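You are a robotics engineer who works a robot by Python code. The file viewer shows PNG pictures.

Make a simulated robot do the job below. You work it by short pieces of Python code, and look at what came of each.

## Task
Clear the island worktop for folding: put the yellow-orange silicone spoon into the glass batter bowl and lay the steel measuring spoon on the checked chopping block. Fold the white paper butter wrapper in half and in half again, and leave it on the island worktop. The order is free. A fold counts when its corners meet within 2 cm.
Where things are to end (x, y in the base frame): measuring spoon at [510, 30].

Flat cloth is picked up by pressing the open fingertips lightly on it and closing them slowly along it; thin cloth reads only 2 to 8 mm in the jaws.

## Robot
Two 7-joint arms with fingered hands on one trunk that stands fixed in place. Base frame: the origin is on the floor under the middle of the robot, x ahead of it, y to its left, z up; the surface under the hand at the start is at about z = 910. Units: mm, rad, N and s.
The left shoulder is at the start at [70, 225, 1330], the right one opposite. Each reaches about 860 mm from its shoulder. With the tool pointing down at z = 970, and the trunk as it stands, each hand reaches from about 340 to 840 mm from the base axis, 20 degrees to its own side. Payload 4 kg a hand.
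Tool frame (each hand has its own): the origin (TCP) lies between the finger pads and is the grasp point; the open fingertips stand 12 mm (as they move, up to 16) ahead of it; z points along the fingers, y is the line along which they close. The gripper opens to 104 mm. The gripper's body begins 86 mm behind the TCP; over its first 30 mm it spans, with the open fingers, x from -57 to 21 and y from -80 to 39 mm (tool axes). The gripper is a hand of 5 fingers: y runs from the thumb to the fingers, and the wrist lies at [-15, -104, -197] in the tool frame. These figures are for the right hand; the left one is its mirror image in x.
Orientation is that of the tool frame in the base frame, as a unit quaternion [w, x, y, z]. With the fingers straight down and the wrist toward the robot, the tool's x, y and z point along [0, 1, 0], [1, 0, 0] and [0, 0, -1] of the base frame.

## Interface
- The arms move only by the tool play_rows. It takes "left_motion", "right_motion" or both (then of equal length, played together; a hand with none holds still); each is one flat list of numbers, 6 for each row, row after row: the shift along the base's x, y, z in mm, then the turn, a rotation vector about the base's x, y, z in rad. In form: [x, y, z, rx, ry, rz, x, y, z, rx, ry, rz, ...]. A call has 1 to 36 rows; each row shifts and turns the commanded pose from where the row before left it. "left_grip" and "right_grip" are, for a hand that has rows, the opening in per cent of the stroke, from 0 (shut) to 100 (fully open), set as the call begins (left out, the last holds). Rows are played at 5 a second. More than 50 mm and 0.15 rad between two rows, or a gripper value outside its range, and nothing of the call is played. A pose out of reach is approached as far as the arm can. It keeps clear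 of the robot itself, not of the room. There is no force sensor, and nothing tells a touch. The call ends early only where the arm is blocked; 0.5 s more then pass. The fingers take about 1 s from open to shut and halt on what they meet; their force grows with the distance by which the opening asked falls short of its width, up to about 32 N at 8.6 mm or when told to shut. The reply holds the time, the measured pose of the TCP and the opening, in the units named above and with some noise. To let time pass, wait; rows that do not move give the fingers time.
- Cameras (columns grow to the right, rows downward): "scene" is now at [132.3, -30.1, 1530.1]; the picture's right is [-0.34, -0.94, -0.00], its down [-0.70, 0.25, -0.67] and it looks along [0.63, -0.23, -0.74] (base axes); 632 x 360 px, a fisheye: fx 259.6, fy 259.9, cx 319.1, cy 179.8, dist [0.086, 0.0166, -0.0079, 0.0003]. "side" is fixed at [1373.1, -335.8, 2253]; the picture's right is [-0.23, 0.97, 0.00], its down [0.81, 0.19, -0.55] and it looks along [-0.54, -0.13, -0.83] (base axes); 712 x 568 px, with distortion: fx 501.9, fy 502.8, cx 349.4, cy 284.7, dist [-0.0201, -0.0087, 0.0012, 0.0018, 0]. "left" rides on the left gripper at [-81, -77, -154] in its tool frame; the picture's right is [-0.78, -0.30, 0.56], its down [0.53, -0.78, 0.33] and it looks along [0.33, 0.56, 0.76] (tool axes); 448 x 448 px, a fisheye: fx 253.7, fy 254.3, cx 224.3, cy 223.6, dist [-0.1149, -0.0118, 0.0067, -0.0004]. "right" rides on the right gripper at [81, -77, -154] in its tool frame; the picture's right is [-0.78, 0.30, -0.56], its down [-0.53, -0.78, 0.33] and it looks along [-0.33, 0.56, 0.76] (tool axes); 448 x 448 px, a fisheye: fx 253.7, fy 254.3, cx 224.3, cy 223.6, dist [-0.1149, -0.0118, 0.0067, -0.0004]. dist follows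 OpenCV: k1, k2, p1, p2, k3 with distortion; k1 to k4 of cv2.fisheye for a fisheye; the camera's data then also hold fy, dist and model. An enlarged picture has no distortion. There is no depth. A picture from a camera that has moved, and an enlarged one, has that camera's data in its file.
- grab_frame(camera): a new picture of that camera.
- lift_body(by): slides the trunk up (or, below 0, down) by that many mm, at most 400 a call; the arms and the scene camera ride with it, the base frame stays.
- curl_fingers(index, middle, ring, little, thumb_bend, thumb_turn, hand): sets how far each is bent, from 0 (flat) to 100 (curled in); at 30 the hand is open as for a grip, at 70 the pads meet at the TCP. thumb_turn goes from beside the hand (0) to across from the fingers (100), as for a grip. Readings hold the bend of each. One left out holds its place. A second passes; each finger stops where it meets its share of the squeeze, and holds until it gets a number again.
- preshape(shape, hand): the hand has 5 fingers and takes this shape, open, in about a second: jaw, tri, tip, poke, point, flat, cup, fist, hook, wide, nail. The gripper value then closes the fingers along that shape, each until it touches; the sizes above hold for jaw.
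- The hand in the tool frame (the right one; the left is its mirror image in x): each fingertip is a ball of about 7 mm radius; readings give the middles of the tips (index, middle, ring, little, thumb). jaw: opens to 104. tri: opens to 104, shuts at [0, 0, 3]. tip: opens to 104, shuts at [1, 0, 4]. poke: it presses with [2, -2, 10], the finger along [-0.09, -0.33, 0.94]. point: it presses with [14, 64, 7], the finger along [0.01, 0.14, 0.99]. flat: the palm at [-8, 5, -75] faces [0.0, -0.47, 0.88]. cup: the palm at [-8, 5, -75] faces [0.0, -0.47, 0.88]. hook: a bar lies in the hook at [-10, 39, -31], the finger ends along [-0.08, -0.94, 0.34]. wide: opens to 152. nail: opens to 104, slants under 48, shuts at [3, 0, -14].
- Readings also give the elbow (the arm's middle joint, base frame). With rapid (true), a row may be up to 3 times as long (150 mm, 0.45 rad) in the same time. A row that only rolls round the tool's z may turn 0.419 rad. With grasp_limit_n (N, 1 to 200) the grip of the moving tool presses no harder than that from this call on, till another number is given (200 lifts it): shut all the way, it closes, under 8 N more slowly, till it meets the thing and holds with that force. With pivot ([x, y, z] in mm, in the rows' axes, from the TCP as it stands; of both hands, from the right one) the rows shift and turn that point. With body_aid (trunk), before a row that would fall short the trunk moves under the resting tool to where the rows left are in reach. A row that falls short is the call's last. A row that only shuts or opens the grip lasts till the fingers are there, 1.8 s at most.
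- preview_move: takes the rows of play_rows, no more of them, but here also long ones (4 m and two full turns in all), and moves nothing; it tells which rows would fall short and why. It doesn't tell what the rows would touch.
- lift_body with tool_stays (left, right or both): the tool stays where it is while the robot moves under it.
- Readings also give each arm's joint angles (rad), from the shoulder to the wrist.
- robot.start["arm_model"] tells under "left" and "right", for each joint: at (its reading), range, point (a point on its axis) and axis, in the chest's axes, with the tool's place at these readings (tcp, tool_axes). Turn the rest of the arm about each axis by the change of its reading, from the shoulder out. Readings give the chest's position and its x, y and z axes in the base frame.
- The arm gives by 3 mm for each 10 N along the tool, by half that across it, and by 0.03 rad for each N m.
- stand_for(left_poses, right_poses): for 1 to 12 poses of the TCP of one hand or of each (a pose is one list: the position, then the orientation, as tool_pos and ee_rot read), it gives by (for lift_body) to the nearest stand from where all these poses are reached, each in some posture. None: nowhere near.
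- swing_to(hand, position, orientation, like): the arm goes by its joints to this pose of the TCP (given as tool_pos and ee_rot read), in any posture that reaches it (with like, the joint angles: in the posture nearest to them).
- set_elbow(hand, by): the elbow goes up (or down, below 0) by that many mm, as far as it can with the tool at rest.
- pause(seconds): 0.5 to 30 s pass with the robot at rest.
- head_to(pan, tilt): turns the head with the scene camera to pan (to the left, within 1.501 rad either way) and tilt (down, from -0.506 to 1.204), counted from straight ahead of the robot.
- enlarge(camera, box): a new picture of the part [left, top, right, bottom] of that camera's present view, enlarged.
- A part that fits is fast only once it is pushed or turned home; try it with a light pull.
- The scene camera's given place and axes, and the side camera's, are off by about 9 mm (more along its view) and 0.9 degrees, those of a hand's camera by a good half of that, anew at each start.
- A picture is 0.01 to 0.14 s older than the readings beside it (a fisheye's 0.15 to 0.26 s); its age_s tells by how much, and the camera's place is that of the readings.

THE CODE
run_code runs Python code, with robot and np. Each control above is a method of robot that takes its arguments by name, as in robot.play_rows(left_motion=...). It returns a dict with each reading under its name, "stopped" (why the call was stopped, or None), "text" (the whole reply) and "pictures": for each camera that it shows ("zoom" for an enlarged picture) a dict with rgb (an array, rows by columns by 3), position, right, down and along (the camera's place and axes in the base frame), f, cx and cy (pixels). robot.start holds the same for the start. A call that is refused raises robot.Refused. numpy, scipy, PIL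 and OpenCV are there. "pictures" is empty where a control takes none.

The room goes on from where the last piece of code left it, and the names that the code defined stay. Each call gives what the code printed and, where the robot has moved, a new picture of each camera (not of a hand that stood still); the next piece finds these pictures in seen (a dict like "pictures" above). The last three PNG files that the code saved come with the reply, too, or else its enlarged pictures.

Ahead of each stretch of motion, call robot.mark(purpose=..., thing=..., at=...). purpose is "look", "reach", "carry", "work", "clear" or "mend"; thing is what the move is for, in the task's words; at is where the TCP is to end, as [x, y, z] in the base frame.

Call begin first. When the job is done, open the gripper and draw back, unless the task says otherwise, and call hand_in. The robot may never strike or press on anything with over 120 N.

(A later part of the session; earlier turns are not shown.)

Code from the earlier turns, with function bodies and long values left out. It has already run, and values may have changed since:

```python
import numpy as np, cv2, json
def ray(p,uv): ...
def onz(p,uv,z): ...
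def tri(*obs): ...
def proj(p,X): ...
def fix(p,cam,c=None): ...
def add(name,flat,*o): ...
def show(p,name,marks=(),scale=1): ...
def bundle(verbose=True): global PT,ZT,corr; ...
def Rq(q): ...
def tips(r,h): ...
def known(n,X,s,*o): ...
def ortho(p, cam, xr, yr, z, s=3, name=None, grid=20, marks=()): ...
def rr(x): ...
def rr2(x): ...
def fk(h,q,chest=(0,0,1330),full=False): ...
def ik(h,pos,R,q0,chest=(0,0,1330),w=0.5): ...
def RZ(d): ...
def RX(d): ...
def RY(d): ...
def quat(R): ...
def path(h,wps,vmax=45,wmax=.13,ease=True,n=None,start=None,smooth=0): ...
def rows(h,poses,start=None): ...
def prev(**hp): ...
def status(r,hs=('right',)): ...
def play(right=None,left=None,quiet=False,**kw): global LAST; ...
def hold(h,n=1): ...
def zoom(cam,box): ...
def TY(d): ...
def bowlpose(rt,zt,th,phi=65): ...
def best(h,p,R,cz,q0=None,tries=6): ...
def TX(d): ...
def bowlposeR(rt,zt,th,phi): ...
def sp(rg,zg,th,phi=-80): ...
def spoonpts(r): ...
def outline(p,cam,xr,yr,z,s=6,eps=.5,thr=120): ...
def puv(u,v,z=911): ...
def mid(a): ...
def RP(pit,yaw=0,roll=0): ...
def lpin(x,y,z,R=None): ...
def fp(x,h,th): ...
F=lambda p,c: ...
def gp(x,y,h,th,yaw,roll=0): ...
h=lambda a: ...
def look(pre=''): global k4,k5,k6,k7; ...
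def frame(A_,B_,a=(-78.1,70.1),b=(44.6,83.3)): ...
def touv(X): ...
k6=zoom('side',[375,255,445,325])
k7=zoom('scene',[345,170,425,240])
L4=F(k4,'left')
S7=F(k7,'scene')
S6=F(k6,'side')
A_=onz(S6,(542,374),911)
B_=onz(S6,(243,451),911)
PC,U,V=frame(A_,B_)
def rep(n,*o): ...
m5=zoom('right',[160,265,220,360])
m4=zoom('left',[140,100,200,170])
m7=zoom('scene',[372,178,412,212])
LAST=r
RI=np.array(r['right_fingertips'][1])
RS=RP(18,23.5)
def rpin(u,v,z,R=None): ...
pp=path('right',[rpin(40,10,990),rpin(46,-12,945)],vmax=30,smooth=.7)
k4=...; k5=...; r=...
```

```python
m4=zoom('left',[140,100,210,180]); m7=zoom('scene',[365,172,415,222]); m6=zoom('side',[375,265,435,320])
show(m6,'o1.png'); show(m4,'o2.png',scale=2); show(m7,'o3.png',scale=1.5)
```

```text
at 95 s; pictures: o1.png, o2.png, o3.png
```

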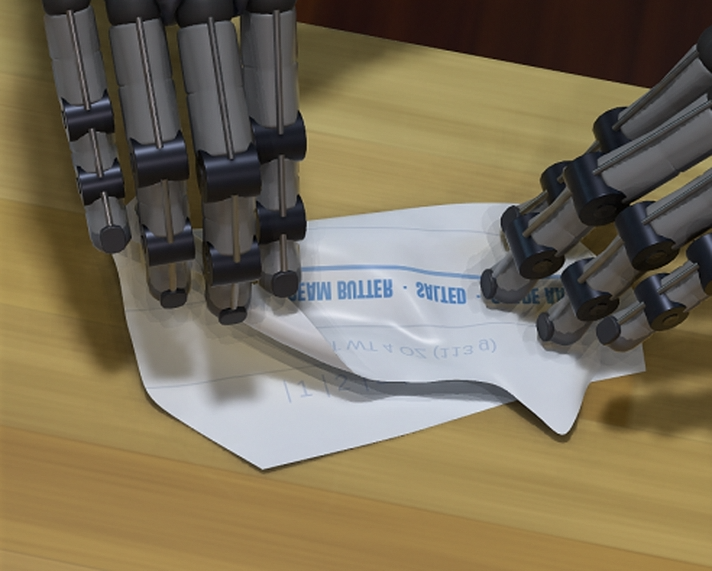

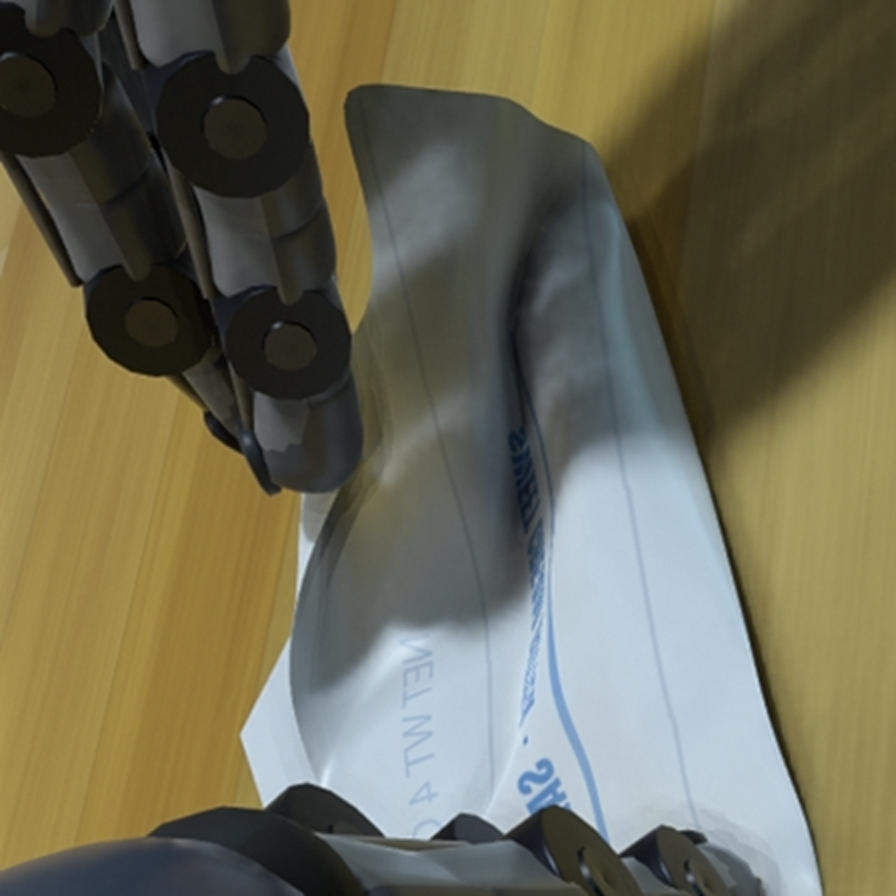

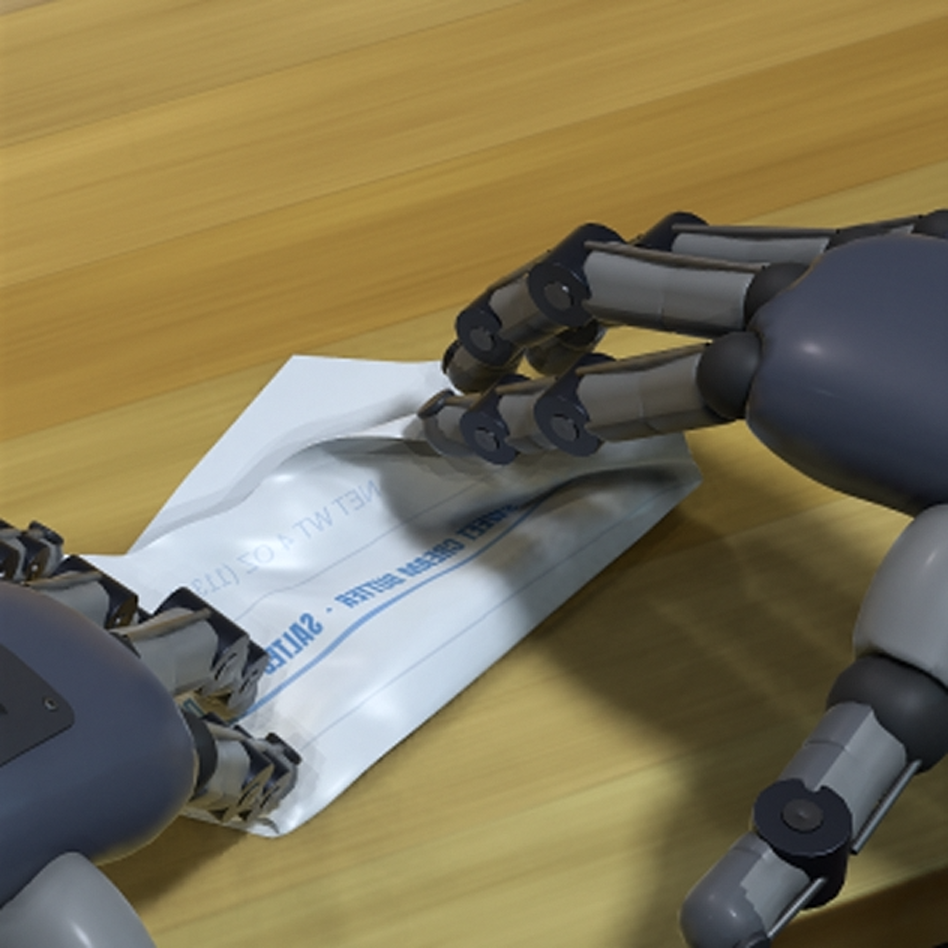

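```python
r=LAST; pT=np.array(r['right_tool_pos']); RT=Rq(r['right_ee_rot'])
for nm,a,b in [('DIP',(145,172.5),(487/1.5,437/1.5)),('PIP',(117.5,63.5),(565/1.5,427/1.5))]:
    X,e=tri((F(m4,'left'),a),(F(m7,'scene'),b)); print(nm,e,'tool',RT.inv().apply(X-pT))
robot.mark(purpose='mend',thing='white paper butter wrapper',at=[420,-420,950])
RI=np.array([-10.3,66.2,3.2]); RS=RP(-8,23.5)
pp=path('right',[rpin(46.5,46,962,RP(16,23.5)),rpin(44,30,975,RP(5,23.5)),rpin(35,-14,962)],vmax=20,smooth=.5)
r=prev(right=pp)
if 'every row is in reach' in r['text']:
    r=play(right=pp); T=tips(r,'right'); print(T,[touv(t) for t in T[:4]])
    m4=zoom('left',[140,100,210,180]); m7=zoom('scene',[365,172,415,222]); m6=zoom('side',[375,265,435,320])
    show(m6,'o1.png'); show(m4,'o2.png',scale=2); show(m7,'o3.png',scale=1.5)
```

```text
DIP [0.6, 0.6] tool [ 12.   54.9 -10.1]
PIP [0.7, 0.7] tool [ 14.6  45.6 -34. ]
every row is in reach
right fingertips at the last pose, as now bent (base frame): [[452.0, -397.0, 964.0], [464.0, -410.0, 963.0], [463.0, -428.0, 967.0], [469.0, -444.0, 984.0], [335.0, -337.0, 1063.0]]
t 96.8 stopped None chest [-1.7, 0.3, 1329.3]
right [399.6, -425.2, 974.5] err [0.4 0.5 0.1] rot [0.1 0.2 0.1] w 149.9 bend [29.0, 26.0, 31.0, 32.0, 23.0, 4.0]
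   q [0.51, 1.623, -1.03, 1.955, 1.431, -0.571, -0.038] elbow [82.2, -554.6, 1334.8]
   tips [[5.9, 60.3, 2.3], [-10.3, 66.2, 3.2], [-27.0, 57.5, -0.1], [-44.2, 53.9, -17.9], [107.8, -36.4, -83.3]]
[[ 451.6 -396.   963.7]
 [ 463.3 -408.5  961.9]
 [ 462.6 -427.1  966.4]
 [ 468.5 -443.3  984.5]
 [ 334.3 -336.3 1062.4]] [array([ 18.3, -19.2]), array([ 34.5, -13.4]), array([ 51.3, -21.5]), array([ 68.5, -22.5])]
at 97 s; pictures: scene, right, side, o1.png, o2.png, o3.png
```

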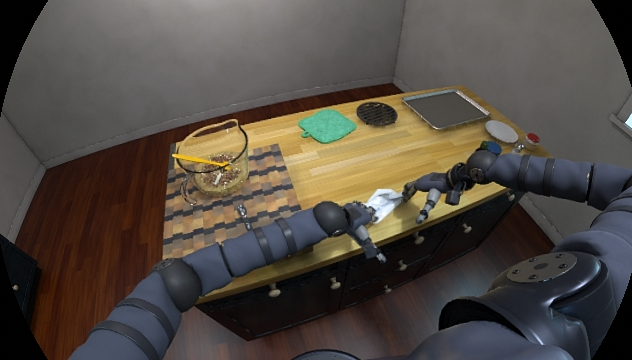

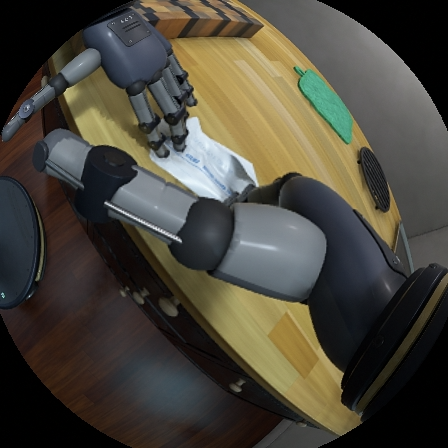

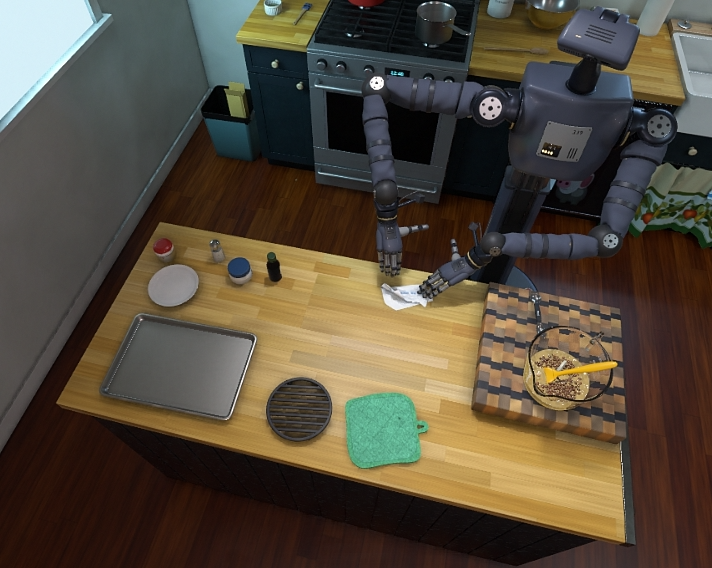

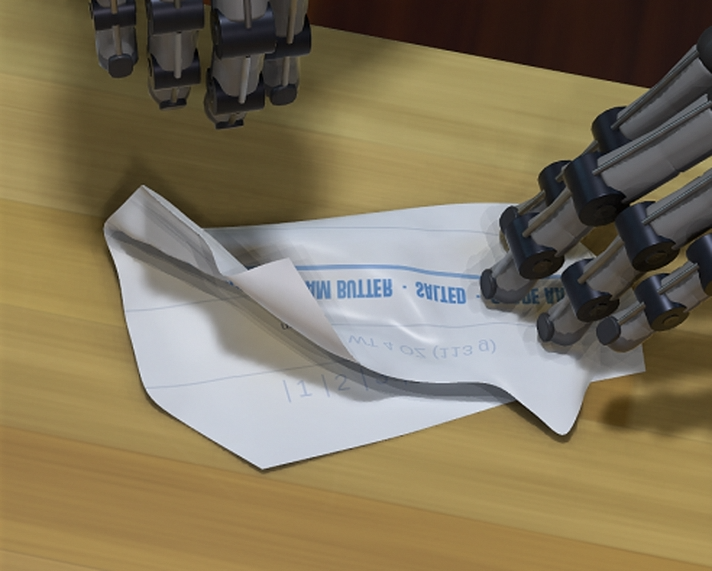

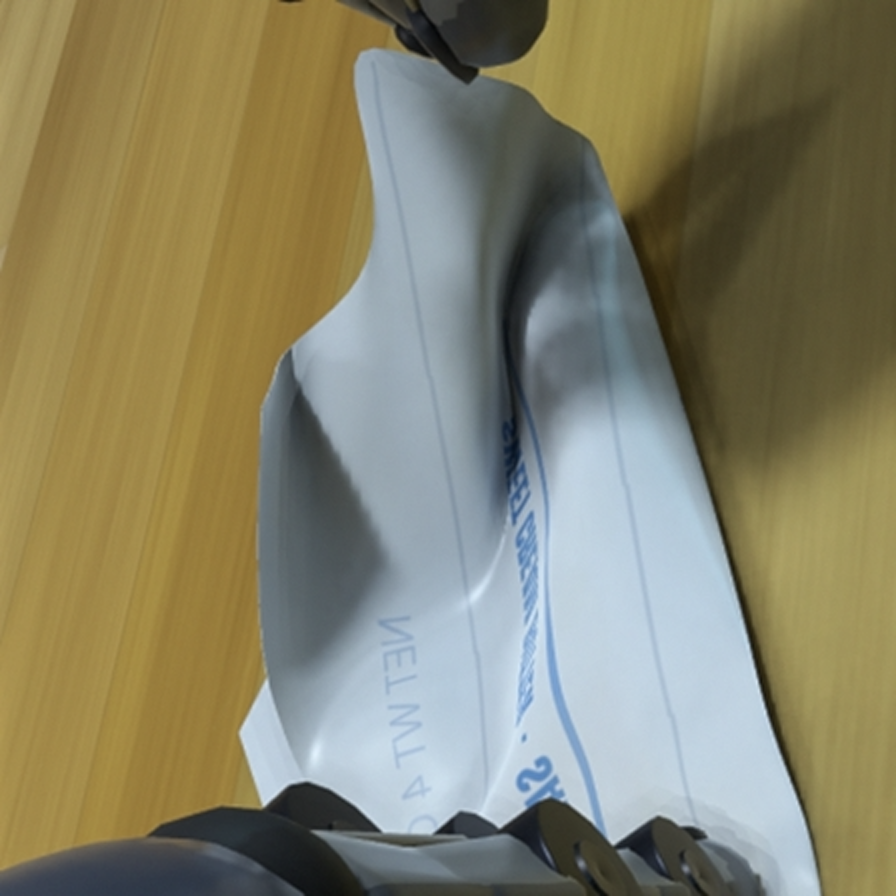

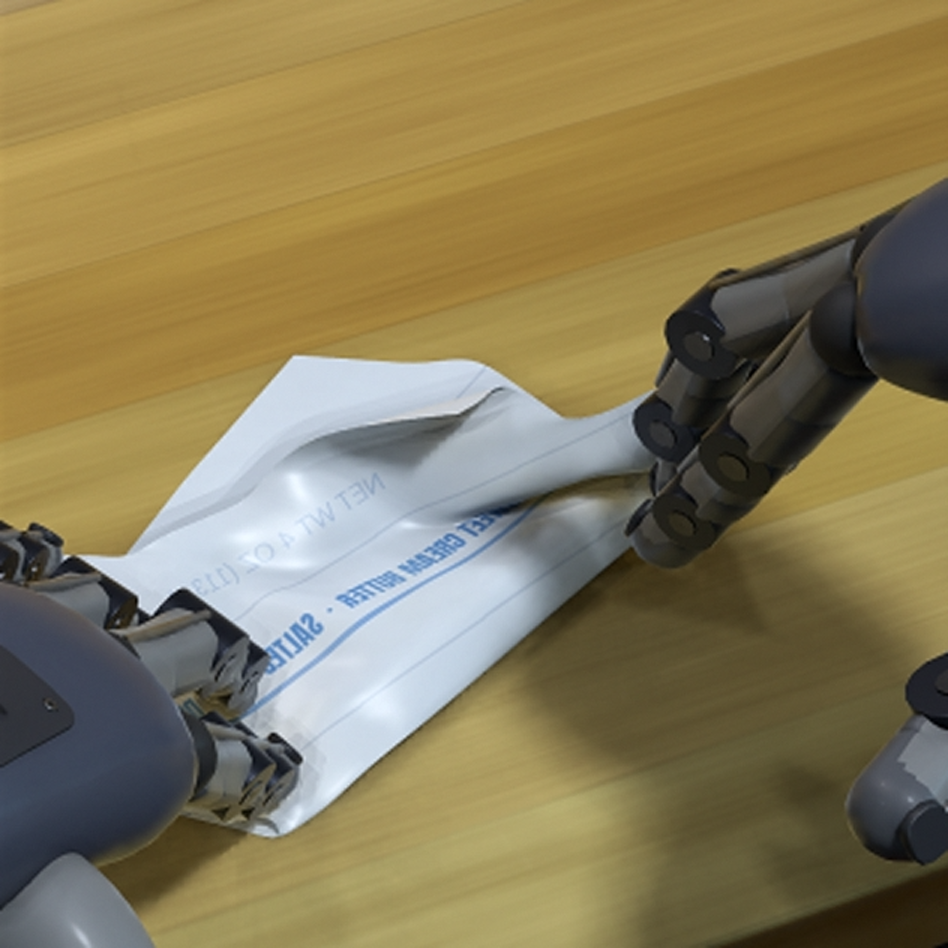

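```python
rep('C',(F(m6,'side'),(288,258)),(F(m7,'scene'),(460/1.5,413/1.5)),(F(m4,'left'),(131,205)))
r=robot.curl_fingers(middle=30,ring=27,hand='right'); LAST=r; print(r['right_fingertips'])
RI=np.array(r['right_fingertips'][1]); RS=RP(-22,23.5)
print([ (RS.apply(np.array(t)-RI)).round(1) for t in r['right_fingertips']])
H=910.3
pp=path('right',[rpin(46,-16,H+30)],n=3,ease=False)
pp+=path('right',[rpin(47,-10,H+22),rpin(47,-2,H+17),rpin(47,4,H+11),rpin(47,10,H+9.8),rpin(47,38,H+9.8)],vmax=7,start=pp[-1])
r=prev(right=pp)
if 'every row is in reach' in r['text']:
    r=play(right=pp); T=tips(r,'right'); print(T,[touv(t) for t in T[:4]])
    m4=zoom('left',[140,100,210,180]); m7=zoom('scene',[365,172,415,222]); m6=zoom('side',[375,265,435,320])
    show(m6,'o1.png'); show(m4,'o2.png',scale=2); show(m7,'o3.png',scale=1.5)
```

```text
C [ 504.4 -383.6  947.9] uv [28.  34.2] h 37.6 [0.3, 1.1, 1.4]
[[5.9, 60.3, 2.3], [-10.9, 59.0, 4.5], [-28.1, 64.5, -0.6], [-43.9, 54.9, -17.8], [107.8, -36.4, -83.3]]
[array([-4.8, 16.2,  1.6]), array([0., 0., 0.]), array([ 13.3, -13. ,   2.7]), array([ 17.3, -28.4,  22.2]), array([-98.3,  86.7, 117.1])]
every row is in reach
right fingertips at the last pose, as now bent (base frame): [[512.0, -383.0, 922.0], [517.0, -400.0, 921.0], [530.0, -413.0, 924.0], [534.0, -428.0, 943.0], [419.0, -313.0, 1038.0]]
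t 100.9 stopped None chest [-1.8, 0.2, 1329.3]
right [463.9, -410.8, 946.7] err [ 1.4 -0.2  0.3] rot [ 0.  -0.1  0. ] w 149.9 bend [29.0, 30.0, 27.0, 30.0, 23.0, 4.0]
   q [0.677, 1.218, -0.944, 1.662, 1.281, -1.107, -0.033] elbow [159.2, -530.0, 1234.9]
   tips [[5.9, 60.3, 2.3], [-11.5, 57.4, 5.0], [-28.1, 64.5, -0.6], [-43.5, 56.6, -19.2], [107.8, -36.4, -83.3]]
[[ 512.1 -383.4  922.1]
 [ 515.6 -400.8  920.6]
 [ 530.2 -412.6  923.2]
 [ 536.  -426.9  943.4]
 [ 418.4 -313.  1037.5]] [array([30.9, 41.2]), array([48.3, 37.6]), array([64.9, 46.3]), array([80.3, 45.9])]
at 101 s; pictures: scene, right, side, o1.png, o2.png, o3.png
```

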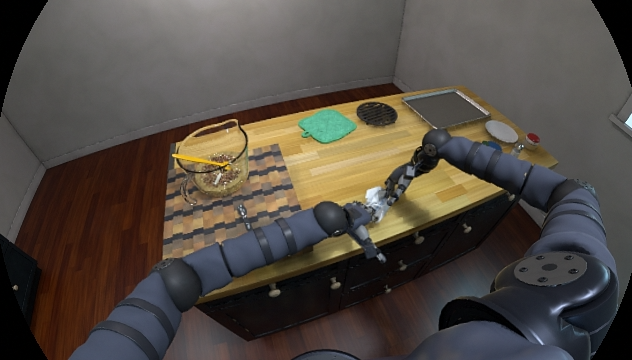

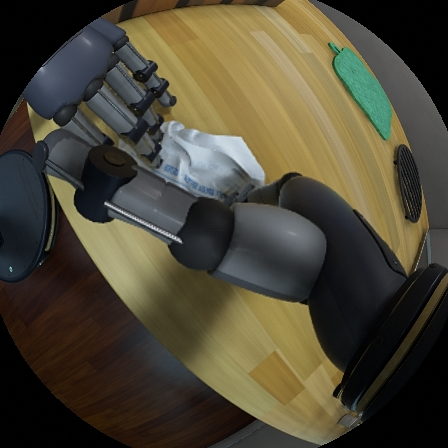

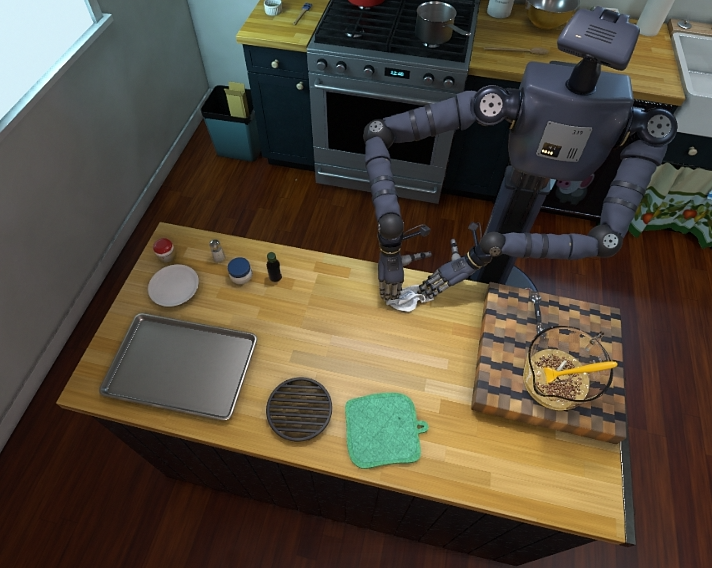

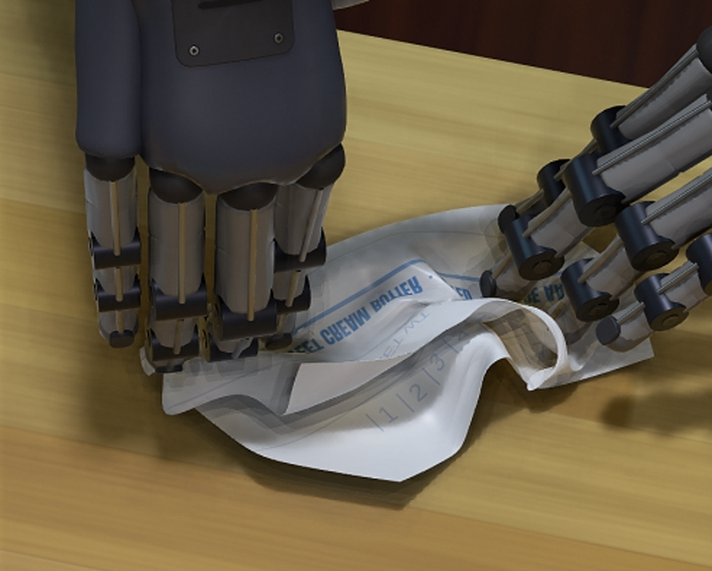

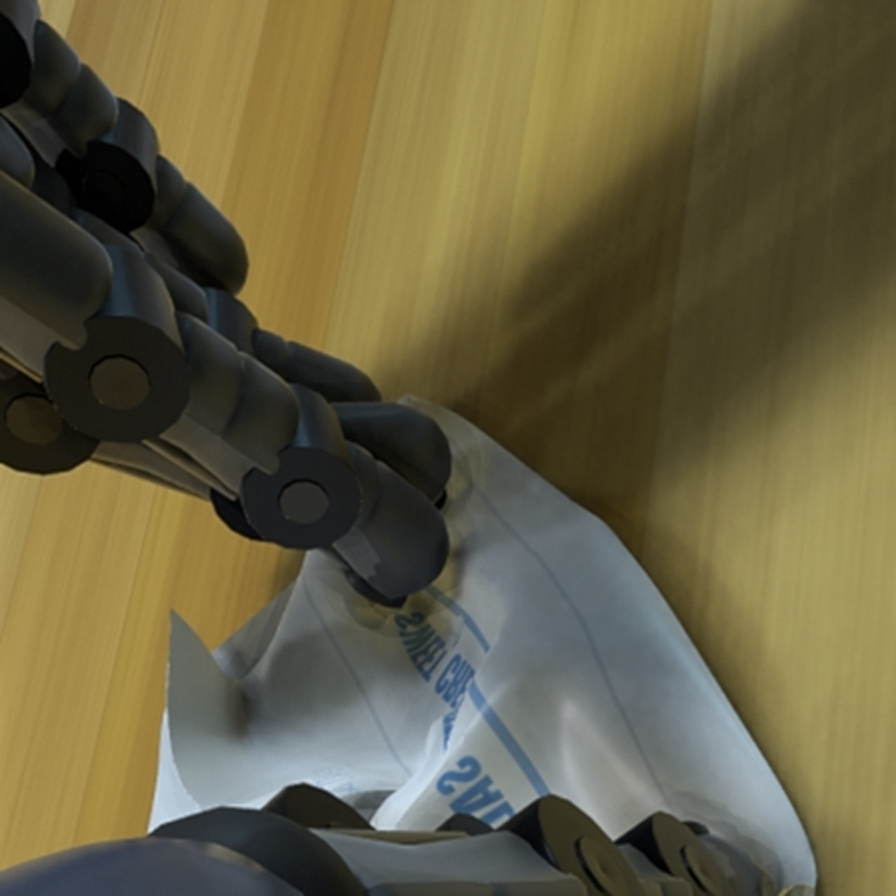

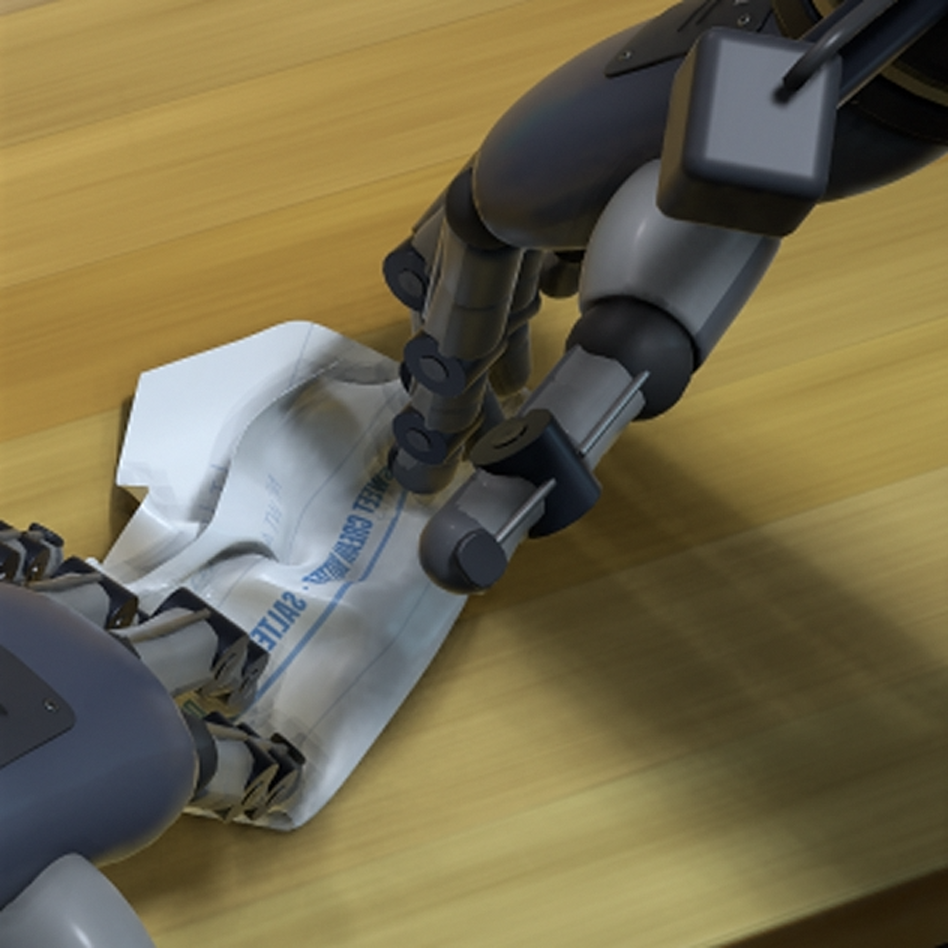

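```python
M6=F(m6,'side');M7=F(m7,'scene');M4=F(m4,'left'); t15=lambda a:(a[0]/1.5,a[1]/1.5)
Bn=rep('B',(M6,(400,481)),(M7,t15((141,373))))
En=rep('(72,54)',(M6,(255,455)),(M7,t15((300,321))))
rep('C',(M6,(301,363)),(M4,h((172,609))))
rep('stripe end',(M4,h((425,588))),(M7,t15((405,495))))
d=touv(En)-touv(Bn); print('turn',np.degrees(np.arctan2(d[1],d[0])-np.arctan2(53.8-83.3,71.5-44.6)))
```

```text
B [ 556.6 -338.7  921.6] uv [  7.6 100. ] h 11.3 [0.2, 0.2]
(72,54) [ 558.  -381.2  921.4] uv [47.1 84.3] h 11.1 [0.8, 0.8]
C [ 533.5 -373.3  937.8] uv [30.1 65. ] h 27.5 [0.6, 0.6]
stripe end [ 507.3 -378.   919. ] uv [24. 39.] h 8.7 [1.0, 1.0]
turn 26.031524263005824
at 101 s; pictures: none, as the robot has not moved
```

```python
pp=path('right',[rpin(51,24,H+9.6),rpin(53.5,10,H+9.6),rpin(53,-2,H+15),rpin(48,-18,H+36)],vmax=9,smooth=.5)
r=play(right=pp); T=tips(r,'right'); print(T,[touv(t) for t in T[:4]])
m4=zoom('left',[140,100,210,180]); m7=zoom('scene',[365,172,415,222]); m6=zoom('side',[375,265,435,320])
show(m6,'o1.png'); show(m4,'o2.png',scale=2); show(m7,'o3.png',scale=1.5)
```

```text
t 103.0 stopped None chest [-1.7, 0.2, 1329.3]
right [413.1, -433.9, 973.6] err [ 1.5 -0.1  1. ] rot [-0.  -0.2  0. ] w 150.0 bend [28.0, 30.0, 27.0, 30.0, 23.0, 4.0]
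   q [0.593, 1.429, -0.925, 1.826, 1.375, -1.023, -0.031] elbow [113.8, -548.0, 1284.2]
   tips [[5.9, 60.3, 2.3], [-10.6, 59.1, 3.3], [-28.1, 64.5, -0.6], [-43.5, 56.6, -19.2], [107.8, -36.4, -83.3]]
[[ 461.3 -406.5  949. ]
 [ 466.5 -422.2  948.6]
 [ 479.4 -435.7  950.2]
 [ 485.2 -449.9  970.4]
 [ 367.4 -336.  1064.3]] [array([ 31.9, -14.5]), array([ 48.4, -16. ]), array([65.9, -9.5]), array([81.2, -9.9])]
at 103 s; pictures: scene, right, side, o1.png, o2.png, o3.png
```

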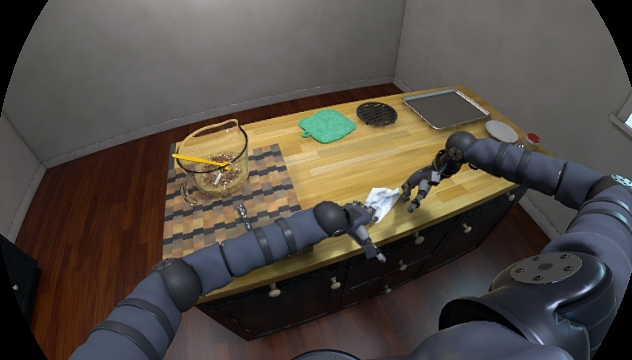

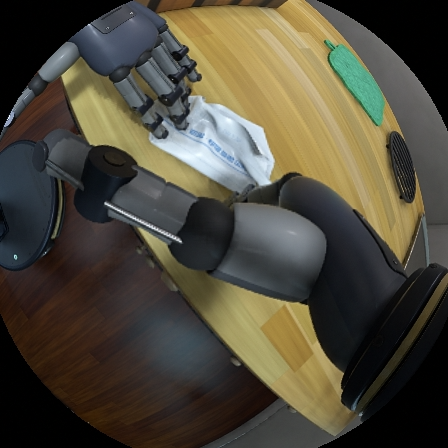

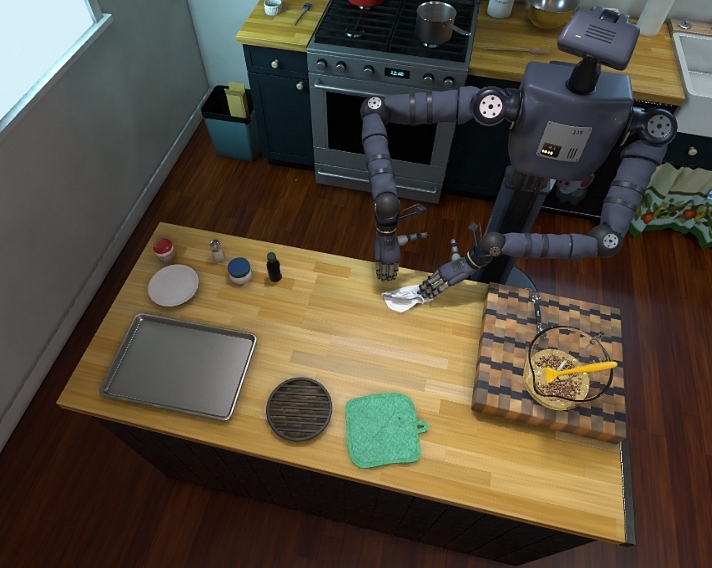

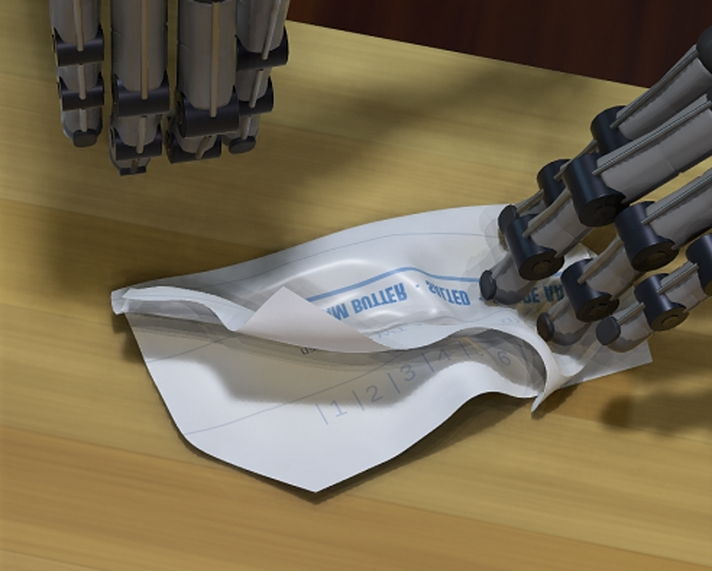

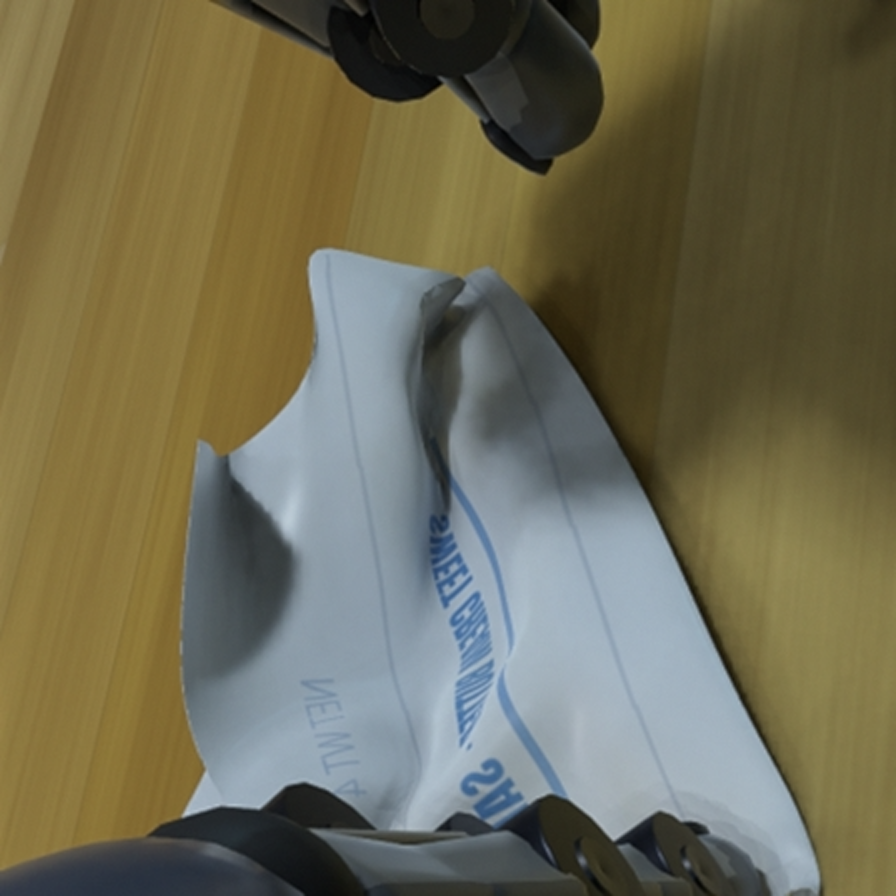

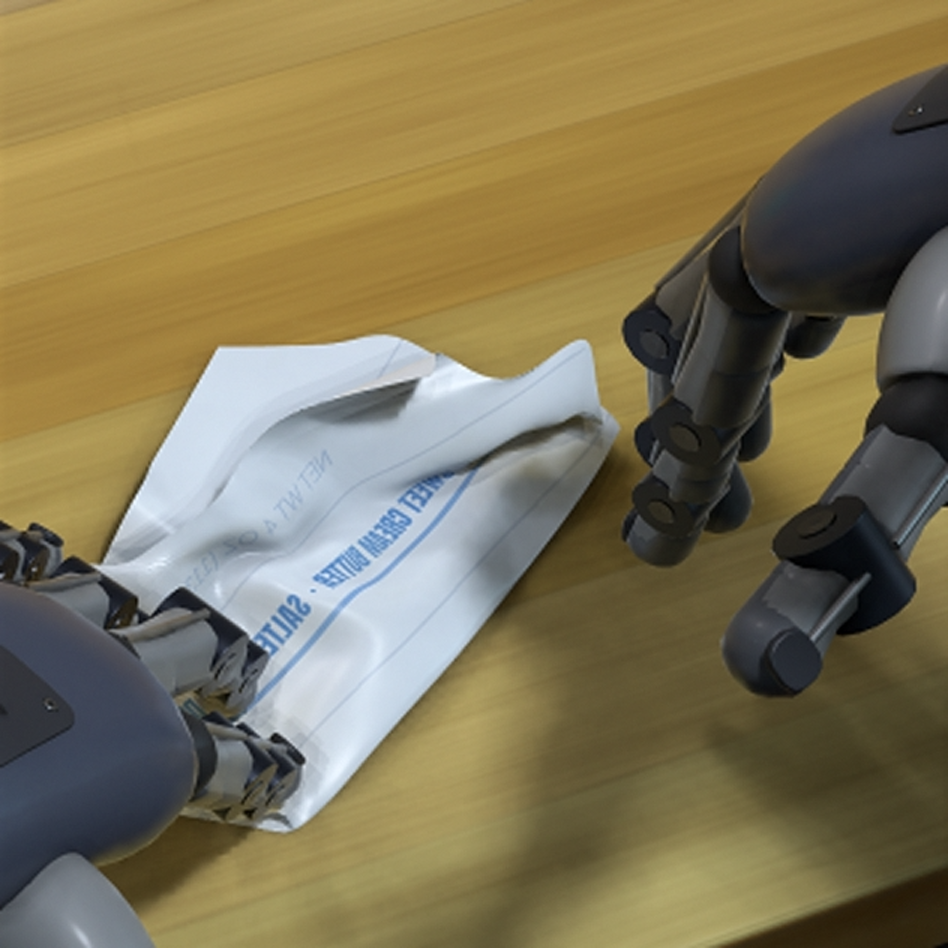

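```python
M6=F(m6,'side');M7=F(m7,'scene');M4=F(m4,'left')
Bn=rep('B',(M6,(316,492)),(M7,t15((217,347))))
En=rep('(72,54)',(M6,(187,440)),(M7,t15((388,336))))
d=touv(En)-touv(Bn); print('turn',np.degrees(np.arctan2(d[1],d[0])-np.arctan2(53.8-83.3,71.5-44.6)))
rep('C',(M6,(286,287)),(M4,h((198,441))),(M7,t15((432,375))))
rep('tipR',(M6,(135,290)),(M4,h((317,250))),(M7,t15((582,340))))
rep('apexR',(M6,(113,312)),(M4,h((490,268))),(M7,t15((620,425))))
rep('ridgeR',(M4,h((463,280))),(M7,t15((600,416))))
rep('stripe end',(M4,h((432,440))),(M7,t15((482,455))))
rep('S of SWEET',(M4,h((440,520))),(M7,t15((447,474))))
rep('stripe kink',(M4,h((508,665))),(M7,t15((345,598))),(M6,(408,268)))
rep('N of NET',(M4,h((318,682))),(M7,t15((324,456))))
rep('dogear baseR',(M4,h((228,457))),(M7,t15((436,354))),(M6,(235,332)))
for uv_ in [(800,770),(740,660),(690,560),(640,475),(580,375),(520,295)]:
    print('fold silhouette',touv(onz(M4,h(uv_),914)))
ortho(m6,'side',(400,590),(-470,-240),913,4,'o1.png'); ortho(m7,'scene',(400,590),(-470,-240),913,4,'o2.png')
```

```text
B [ 562.3 -362.2  915.1] uv [31.4 95.7] h 4.8 [0.0, 0.0]
(72,54) [ 552.6 -402.4  913.6] uv [64.4 70.9] h 3.3 [0.5, 0.5]
turn 10.686182132706692
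C [ 515.  -382.8  949. ] uv [31.5 44.2] h 38.7 [0.3, 0.9, 1.1]
tipR [ 519.5 -426.5  937.1] uv [73.4 30.9] h 26.8 [0.8, 1.5, 1.1]
apexR [ 511.4 -435.3  914.4] uv [78.2 19.9] h 4.1 [2.7, 0.7, 2.0]
ridgeR [ 512.5 -432.1  917.8] uv [75.7 22.2] h 7.5 [0.3, 0.3]
stripe end [ 509.3 -399.8  920.9] uv [44.8 32.2] h 10.6 [0.3, 0.3]
S of SWEET [ 511. -392.  916.] uv [38.4 36.8] h 5.7 [0.5, 0.5]
stripe kink [ 482.6 -349.7  924.4] uv [-11.8  27.6] h 14.1 [1.8, 0.4, 1.7]
N of NET [ 519.4 -364.5  924.1] uv [16.5 55.5] h 13.8 [0.2, 0.2]
dogear baseR [ 527.4 -394.4  938. ] uv [47.1 50.9] h 27.7 [0.7, 0.2, 0.5]
fold silhouette [-44.9   0.9]
fold silhouette [-24.1   3.3]
fold silhouette [-3.8  5.2]
fold silhouette [16.3  7.9]
fold silhouette [42.8 11.6]
fold silhouette [68.8 16.7]
at 103 s; pictures: o1.png, o2.png
```

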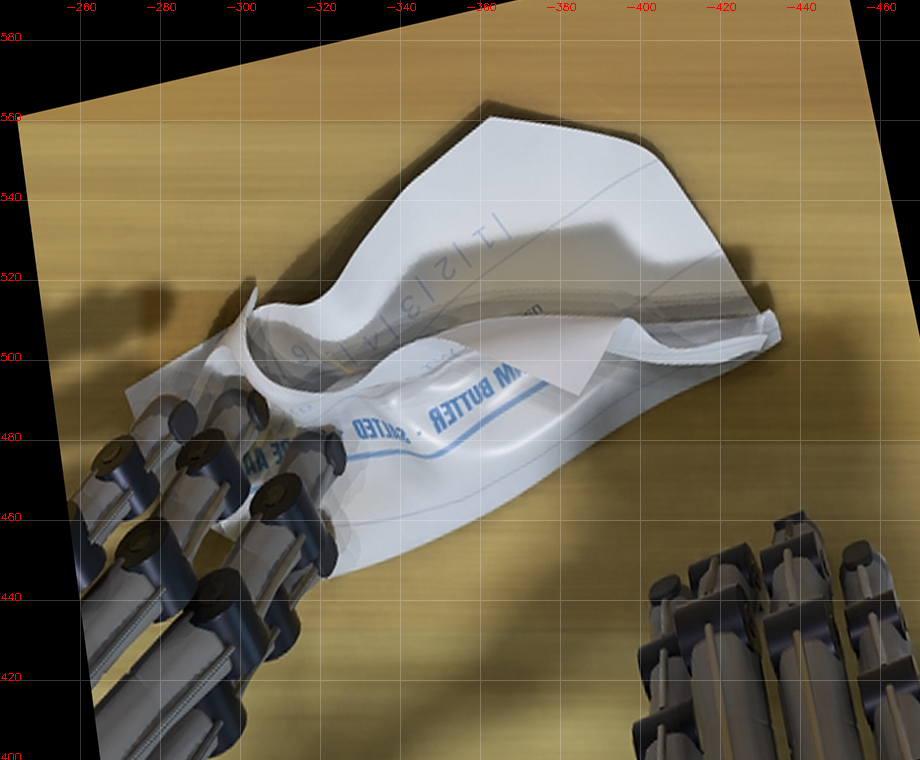

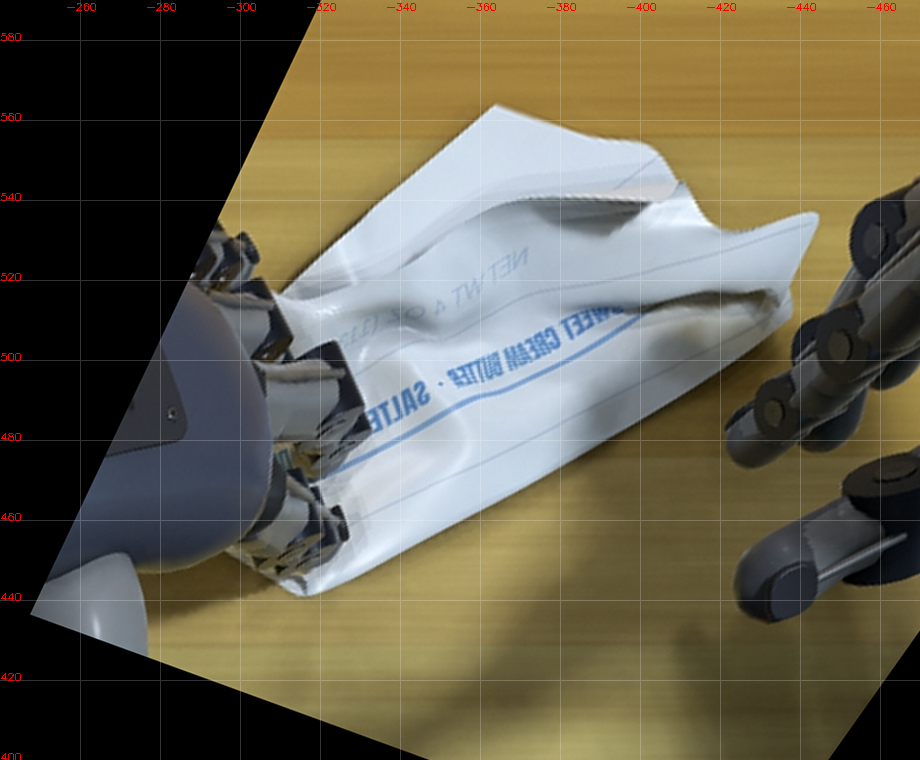

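```python
r=robot.preshape(shape='tri',hand='right'); LAST=r
TH=np.array([0,-8,2.8])
def tp(u,v,hh,pit,yaw):
    R=RP(pit,yaw); return puv(u,v,H+hh)-R.apply(TH),R
pp=path('right',[tp(36,-22,60,-5,30),tp(35,-10,34,10,34)],n=7)
r=prev(right=pp)
if 'every row is in reach' in r['text']:
    r=play(right=pp,right_grip=3); T=tips(r,'right'); print(T,[touv(t) for t in T])
    m4=zoom('left',[140,90,240,190]); m5=zoom('right',[150,200,290,340])
```

```text
every row is in reach
right fingertips at the last pose, as now bent (base frame): [[516.0, -365.0, 956.0], [528.0, -378.0, 955.0], [475.0, -433.0, 999.0], [480.0, -445.0, 1003.0], [420.0, -430.0, 937.0]]
t 105.8 stopped None chest [-1.7, 0.2, 1329.3]
right [474.4, -404.5, 946.8] err [ 1.6 -1.  -1.6] rot [-0.1  0.  -0.1] w 74.4 bend [32.0, 50.0, 95.0, 96.0, 41.0, 99.0]
   q [0.339, 1.422, -0.866, 1.7, 2.04, -0.365, -0.888] elbow [101.5, -549.1, 1275.0]
   tips [[9.3, 55.9, 3.5], [-9.5, 33.2, 4.0], [-24.3, -7.1, -54.6], [-35.9, -8.6, -61.8], [-0.5, -43.4, 2.6]]
[[ 515.4 -365.7  953. ]
 [ 507.4 -393.7  948.6]
 [ 474.3 -433.8  999.4]
 [ 478.6 -444.9 1006.2]
 [ 439.6 -428.5  936.8]] [array([16. , 51.4]), array([38.5, 32.9]), array([ 62.1, -13.4]), array([ 74., -14.]), array([ 43.4, -43.2])]
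at 106 s; pictures: scene, right, side, 280_zoom.png, 281_zoom.png
```

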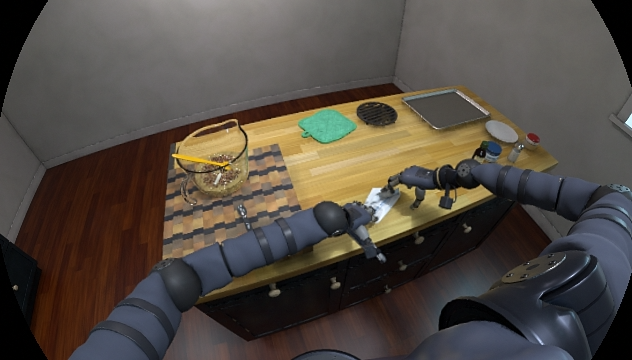

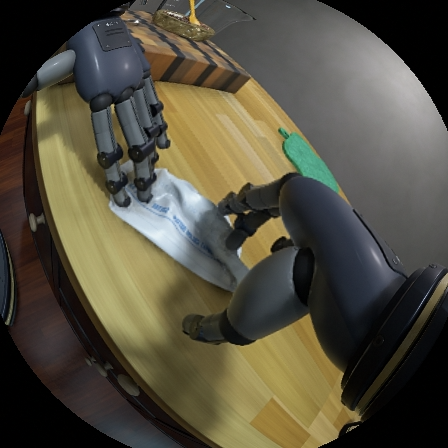

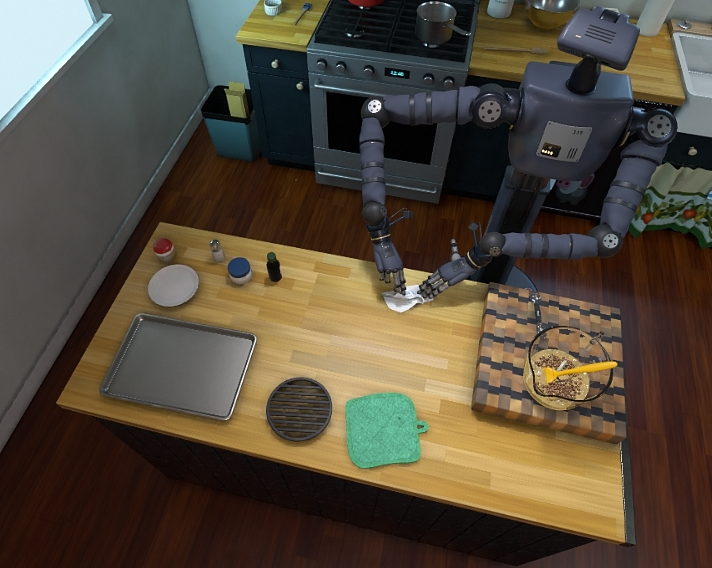

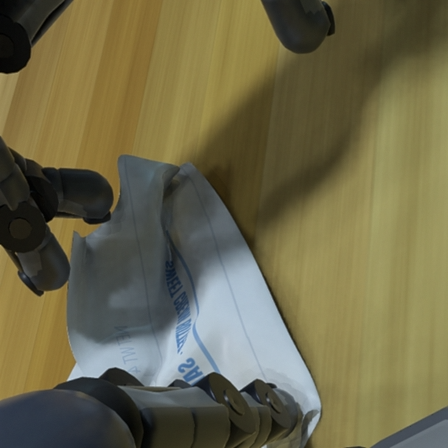

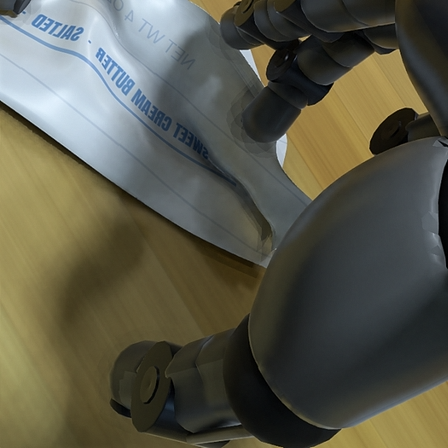

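```python
r=play(right=path('right',[tp(36,-12,46,10,34)],n=3),right_grip=3); T=tips(r,'right'); print(T,[touv(t) for t in T])
m4=zoom('left',[140,90,240,190]); m5=zoom('right',[150,200,290,340])
```

```text
t 109.2 stopped None chest [-1.6, 0.2, 1329.3]
right [474.3, -406.0, 961.3] err [ 2.9 -0.8  0.9] rot [0.  0.1 0.1] w 27.7 bend [36.0, 69.0, 95.0, 96.0, 69.0, 100.0]
   q [0.344, 1.454, -0.857, 1.726, 2.044, -0.374, -0.867] elbow [98.6, -553.6, 1283.4]
   tips [[7.8, 47.6, 5.5], [-8.6, 8.0, 4.1], [-24.3, -7.1, -54.6], [-35.9, -8.6, -61.8], [-0.2, -10.5, 3.5]]
[[ 509.5 -372.7  964.1]
 [ 486.2 -408.3  958.6]
 [ 474.4 -435.4 1013.8]
 [ 478.6 -446.5 1020.6]
 [ 466.3 -411.6  956. ]] [array([20.1, 43.2]), array([43.4,  7.6]), array([ 63.6, -14. ]), array([ 75.5, -14.6]), array([ 38.6, -11.9])]
at 109 s; pictures: scene, right, side, 284_zoom.png, 285_zoom.png
```

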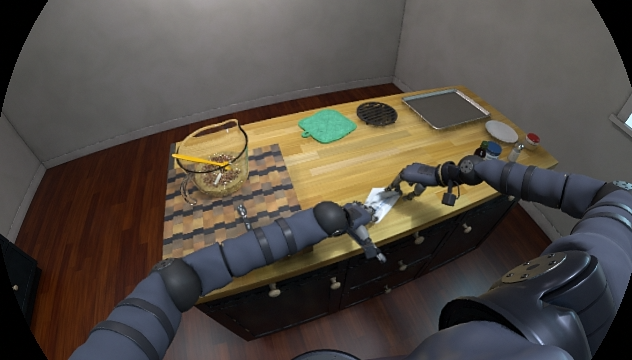

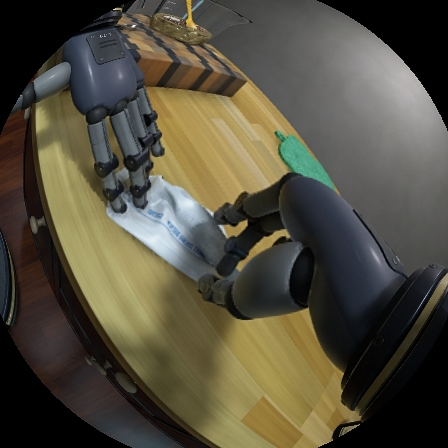

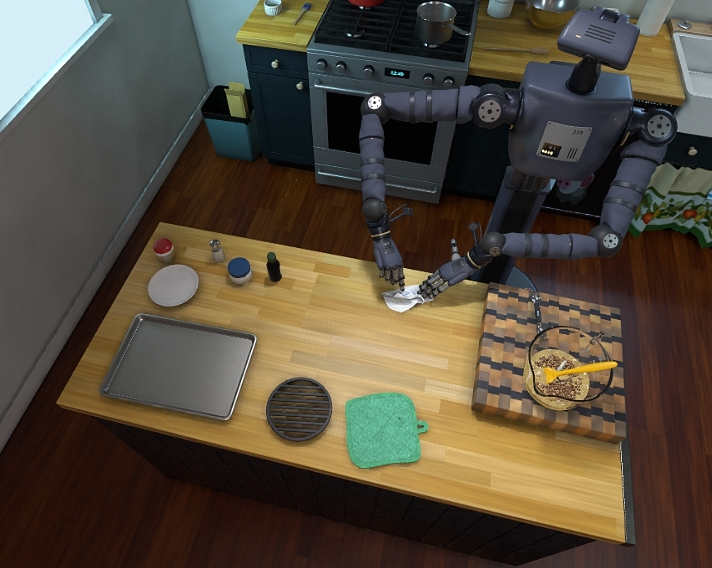

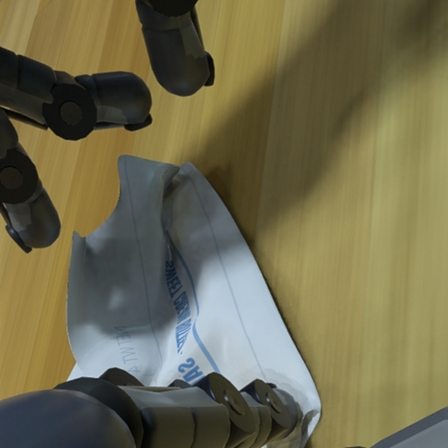

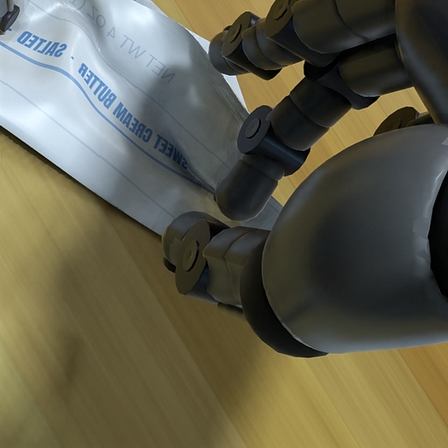

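```python
r=robot.curl_fingers(index=68,hand='right'); LAST=r; status(r)
m5=zoom('right',[150,170,310,330])
```

```text
t 112.5 stopped None chest [-1.6, 0.2, 1329.3]
right [474.3, -406.0, 961.2] err [ 2.9 -0.8  0.8] rot [0.  0.1 0.1] w 5.4 bend [67.0, 69.0, 95.0, 96.0, 69.0, 100.0]
   q [0.344, 1.454, -0.857, 1.726, 2.046, -0.374, -0.869] elbow [98.6, -553.6, 1283.4]
   tips [[6.0, 9.7, 4.0], [-8.4, 9.0, 4.4], [-25.1, -6.5, -56.0], [-35.3, -8.5, -62.4], [0.3, -9.7, 3.2]]
at 113 s; pictures: scene, right, side, 288_zoom.png
```

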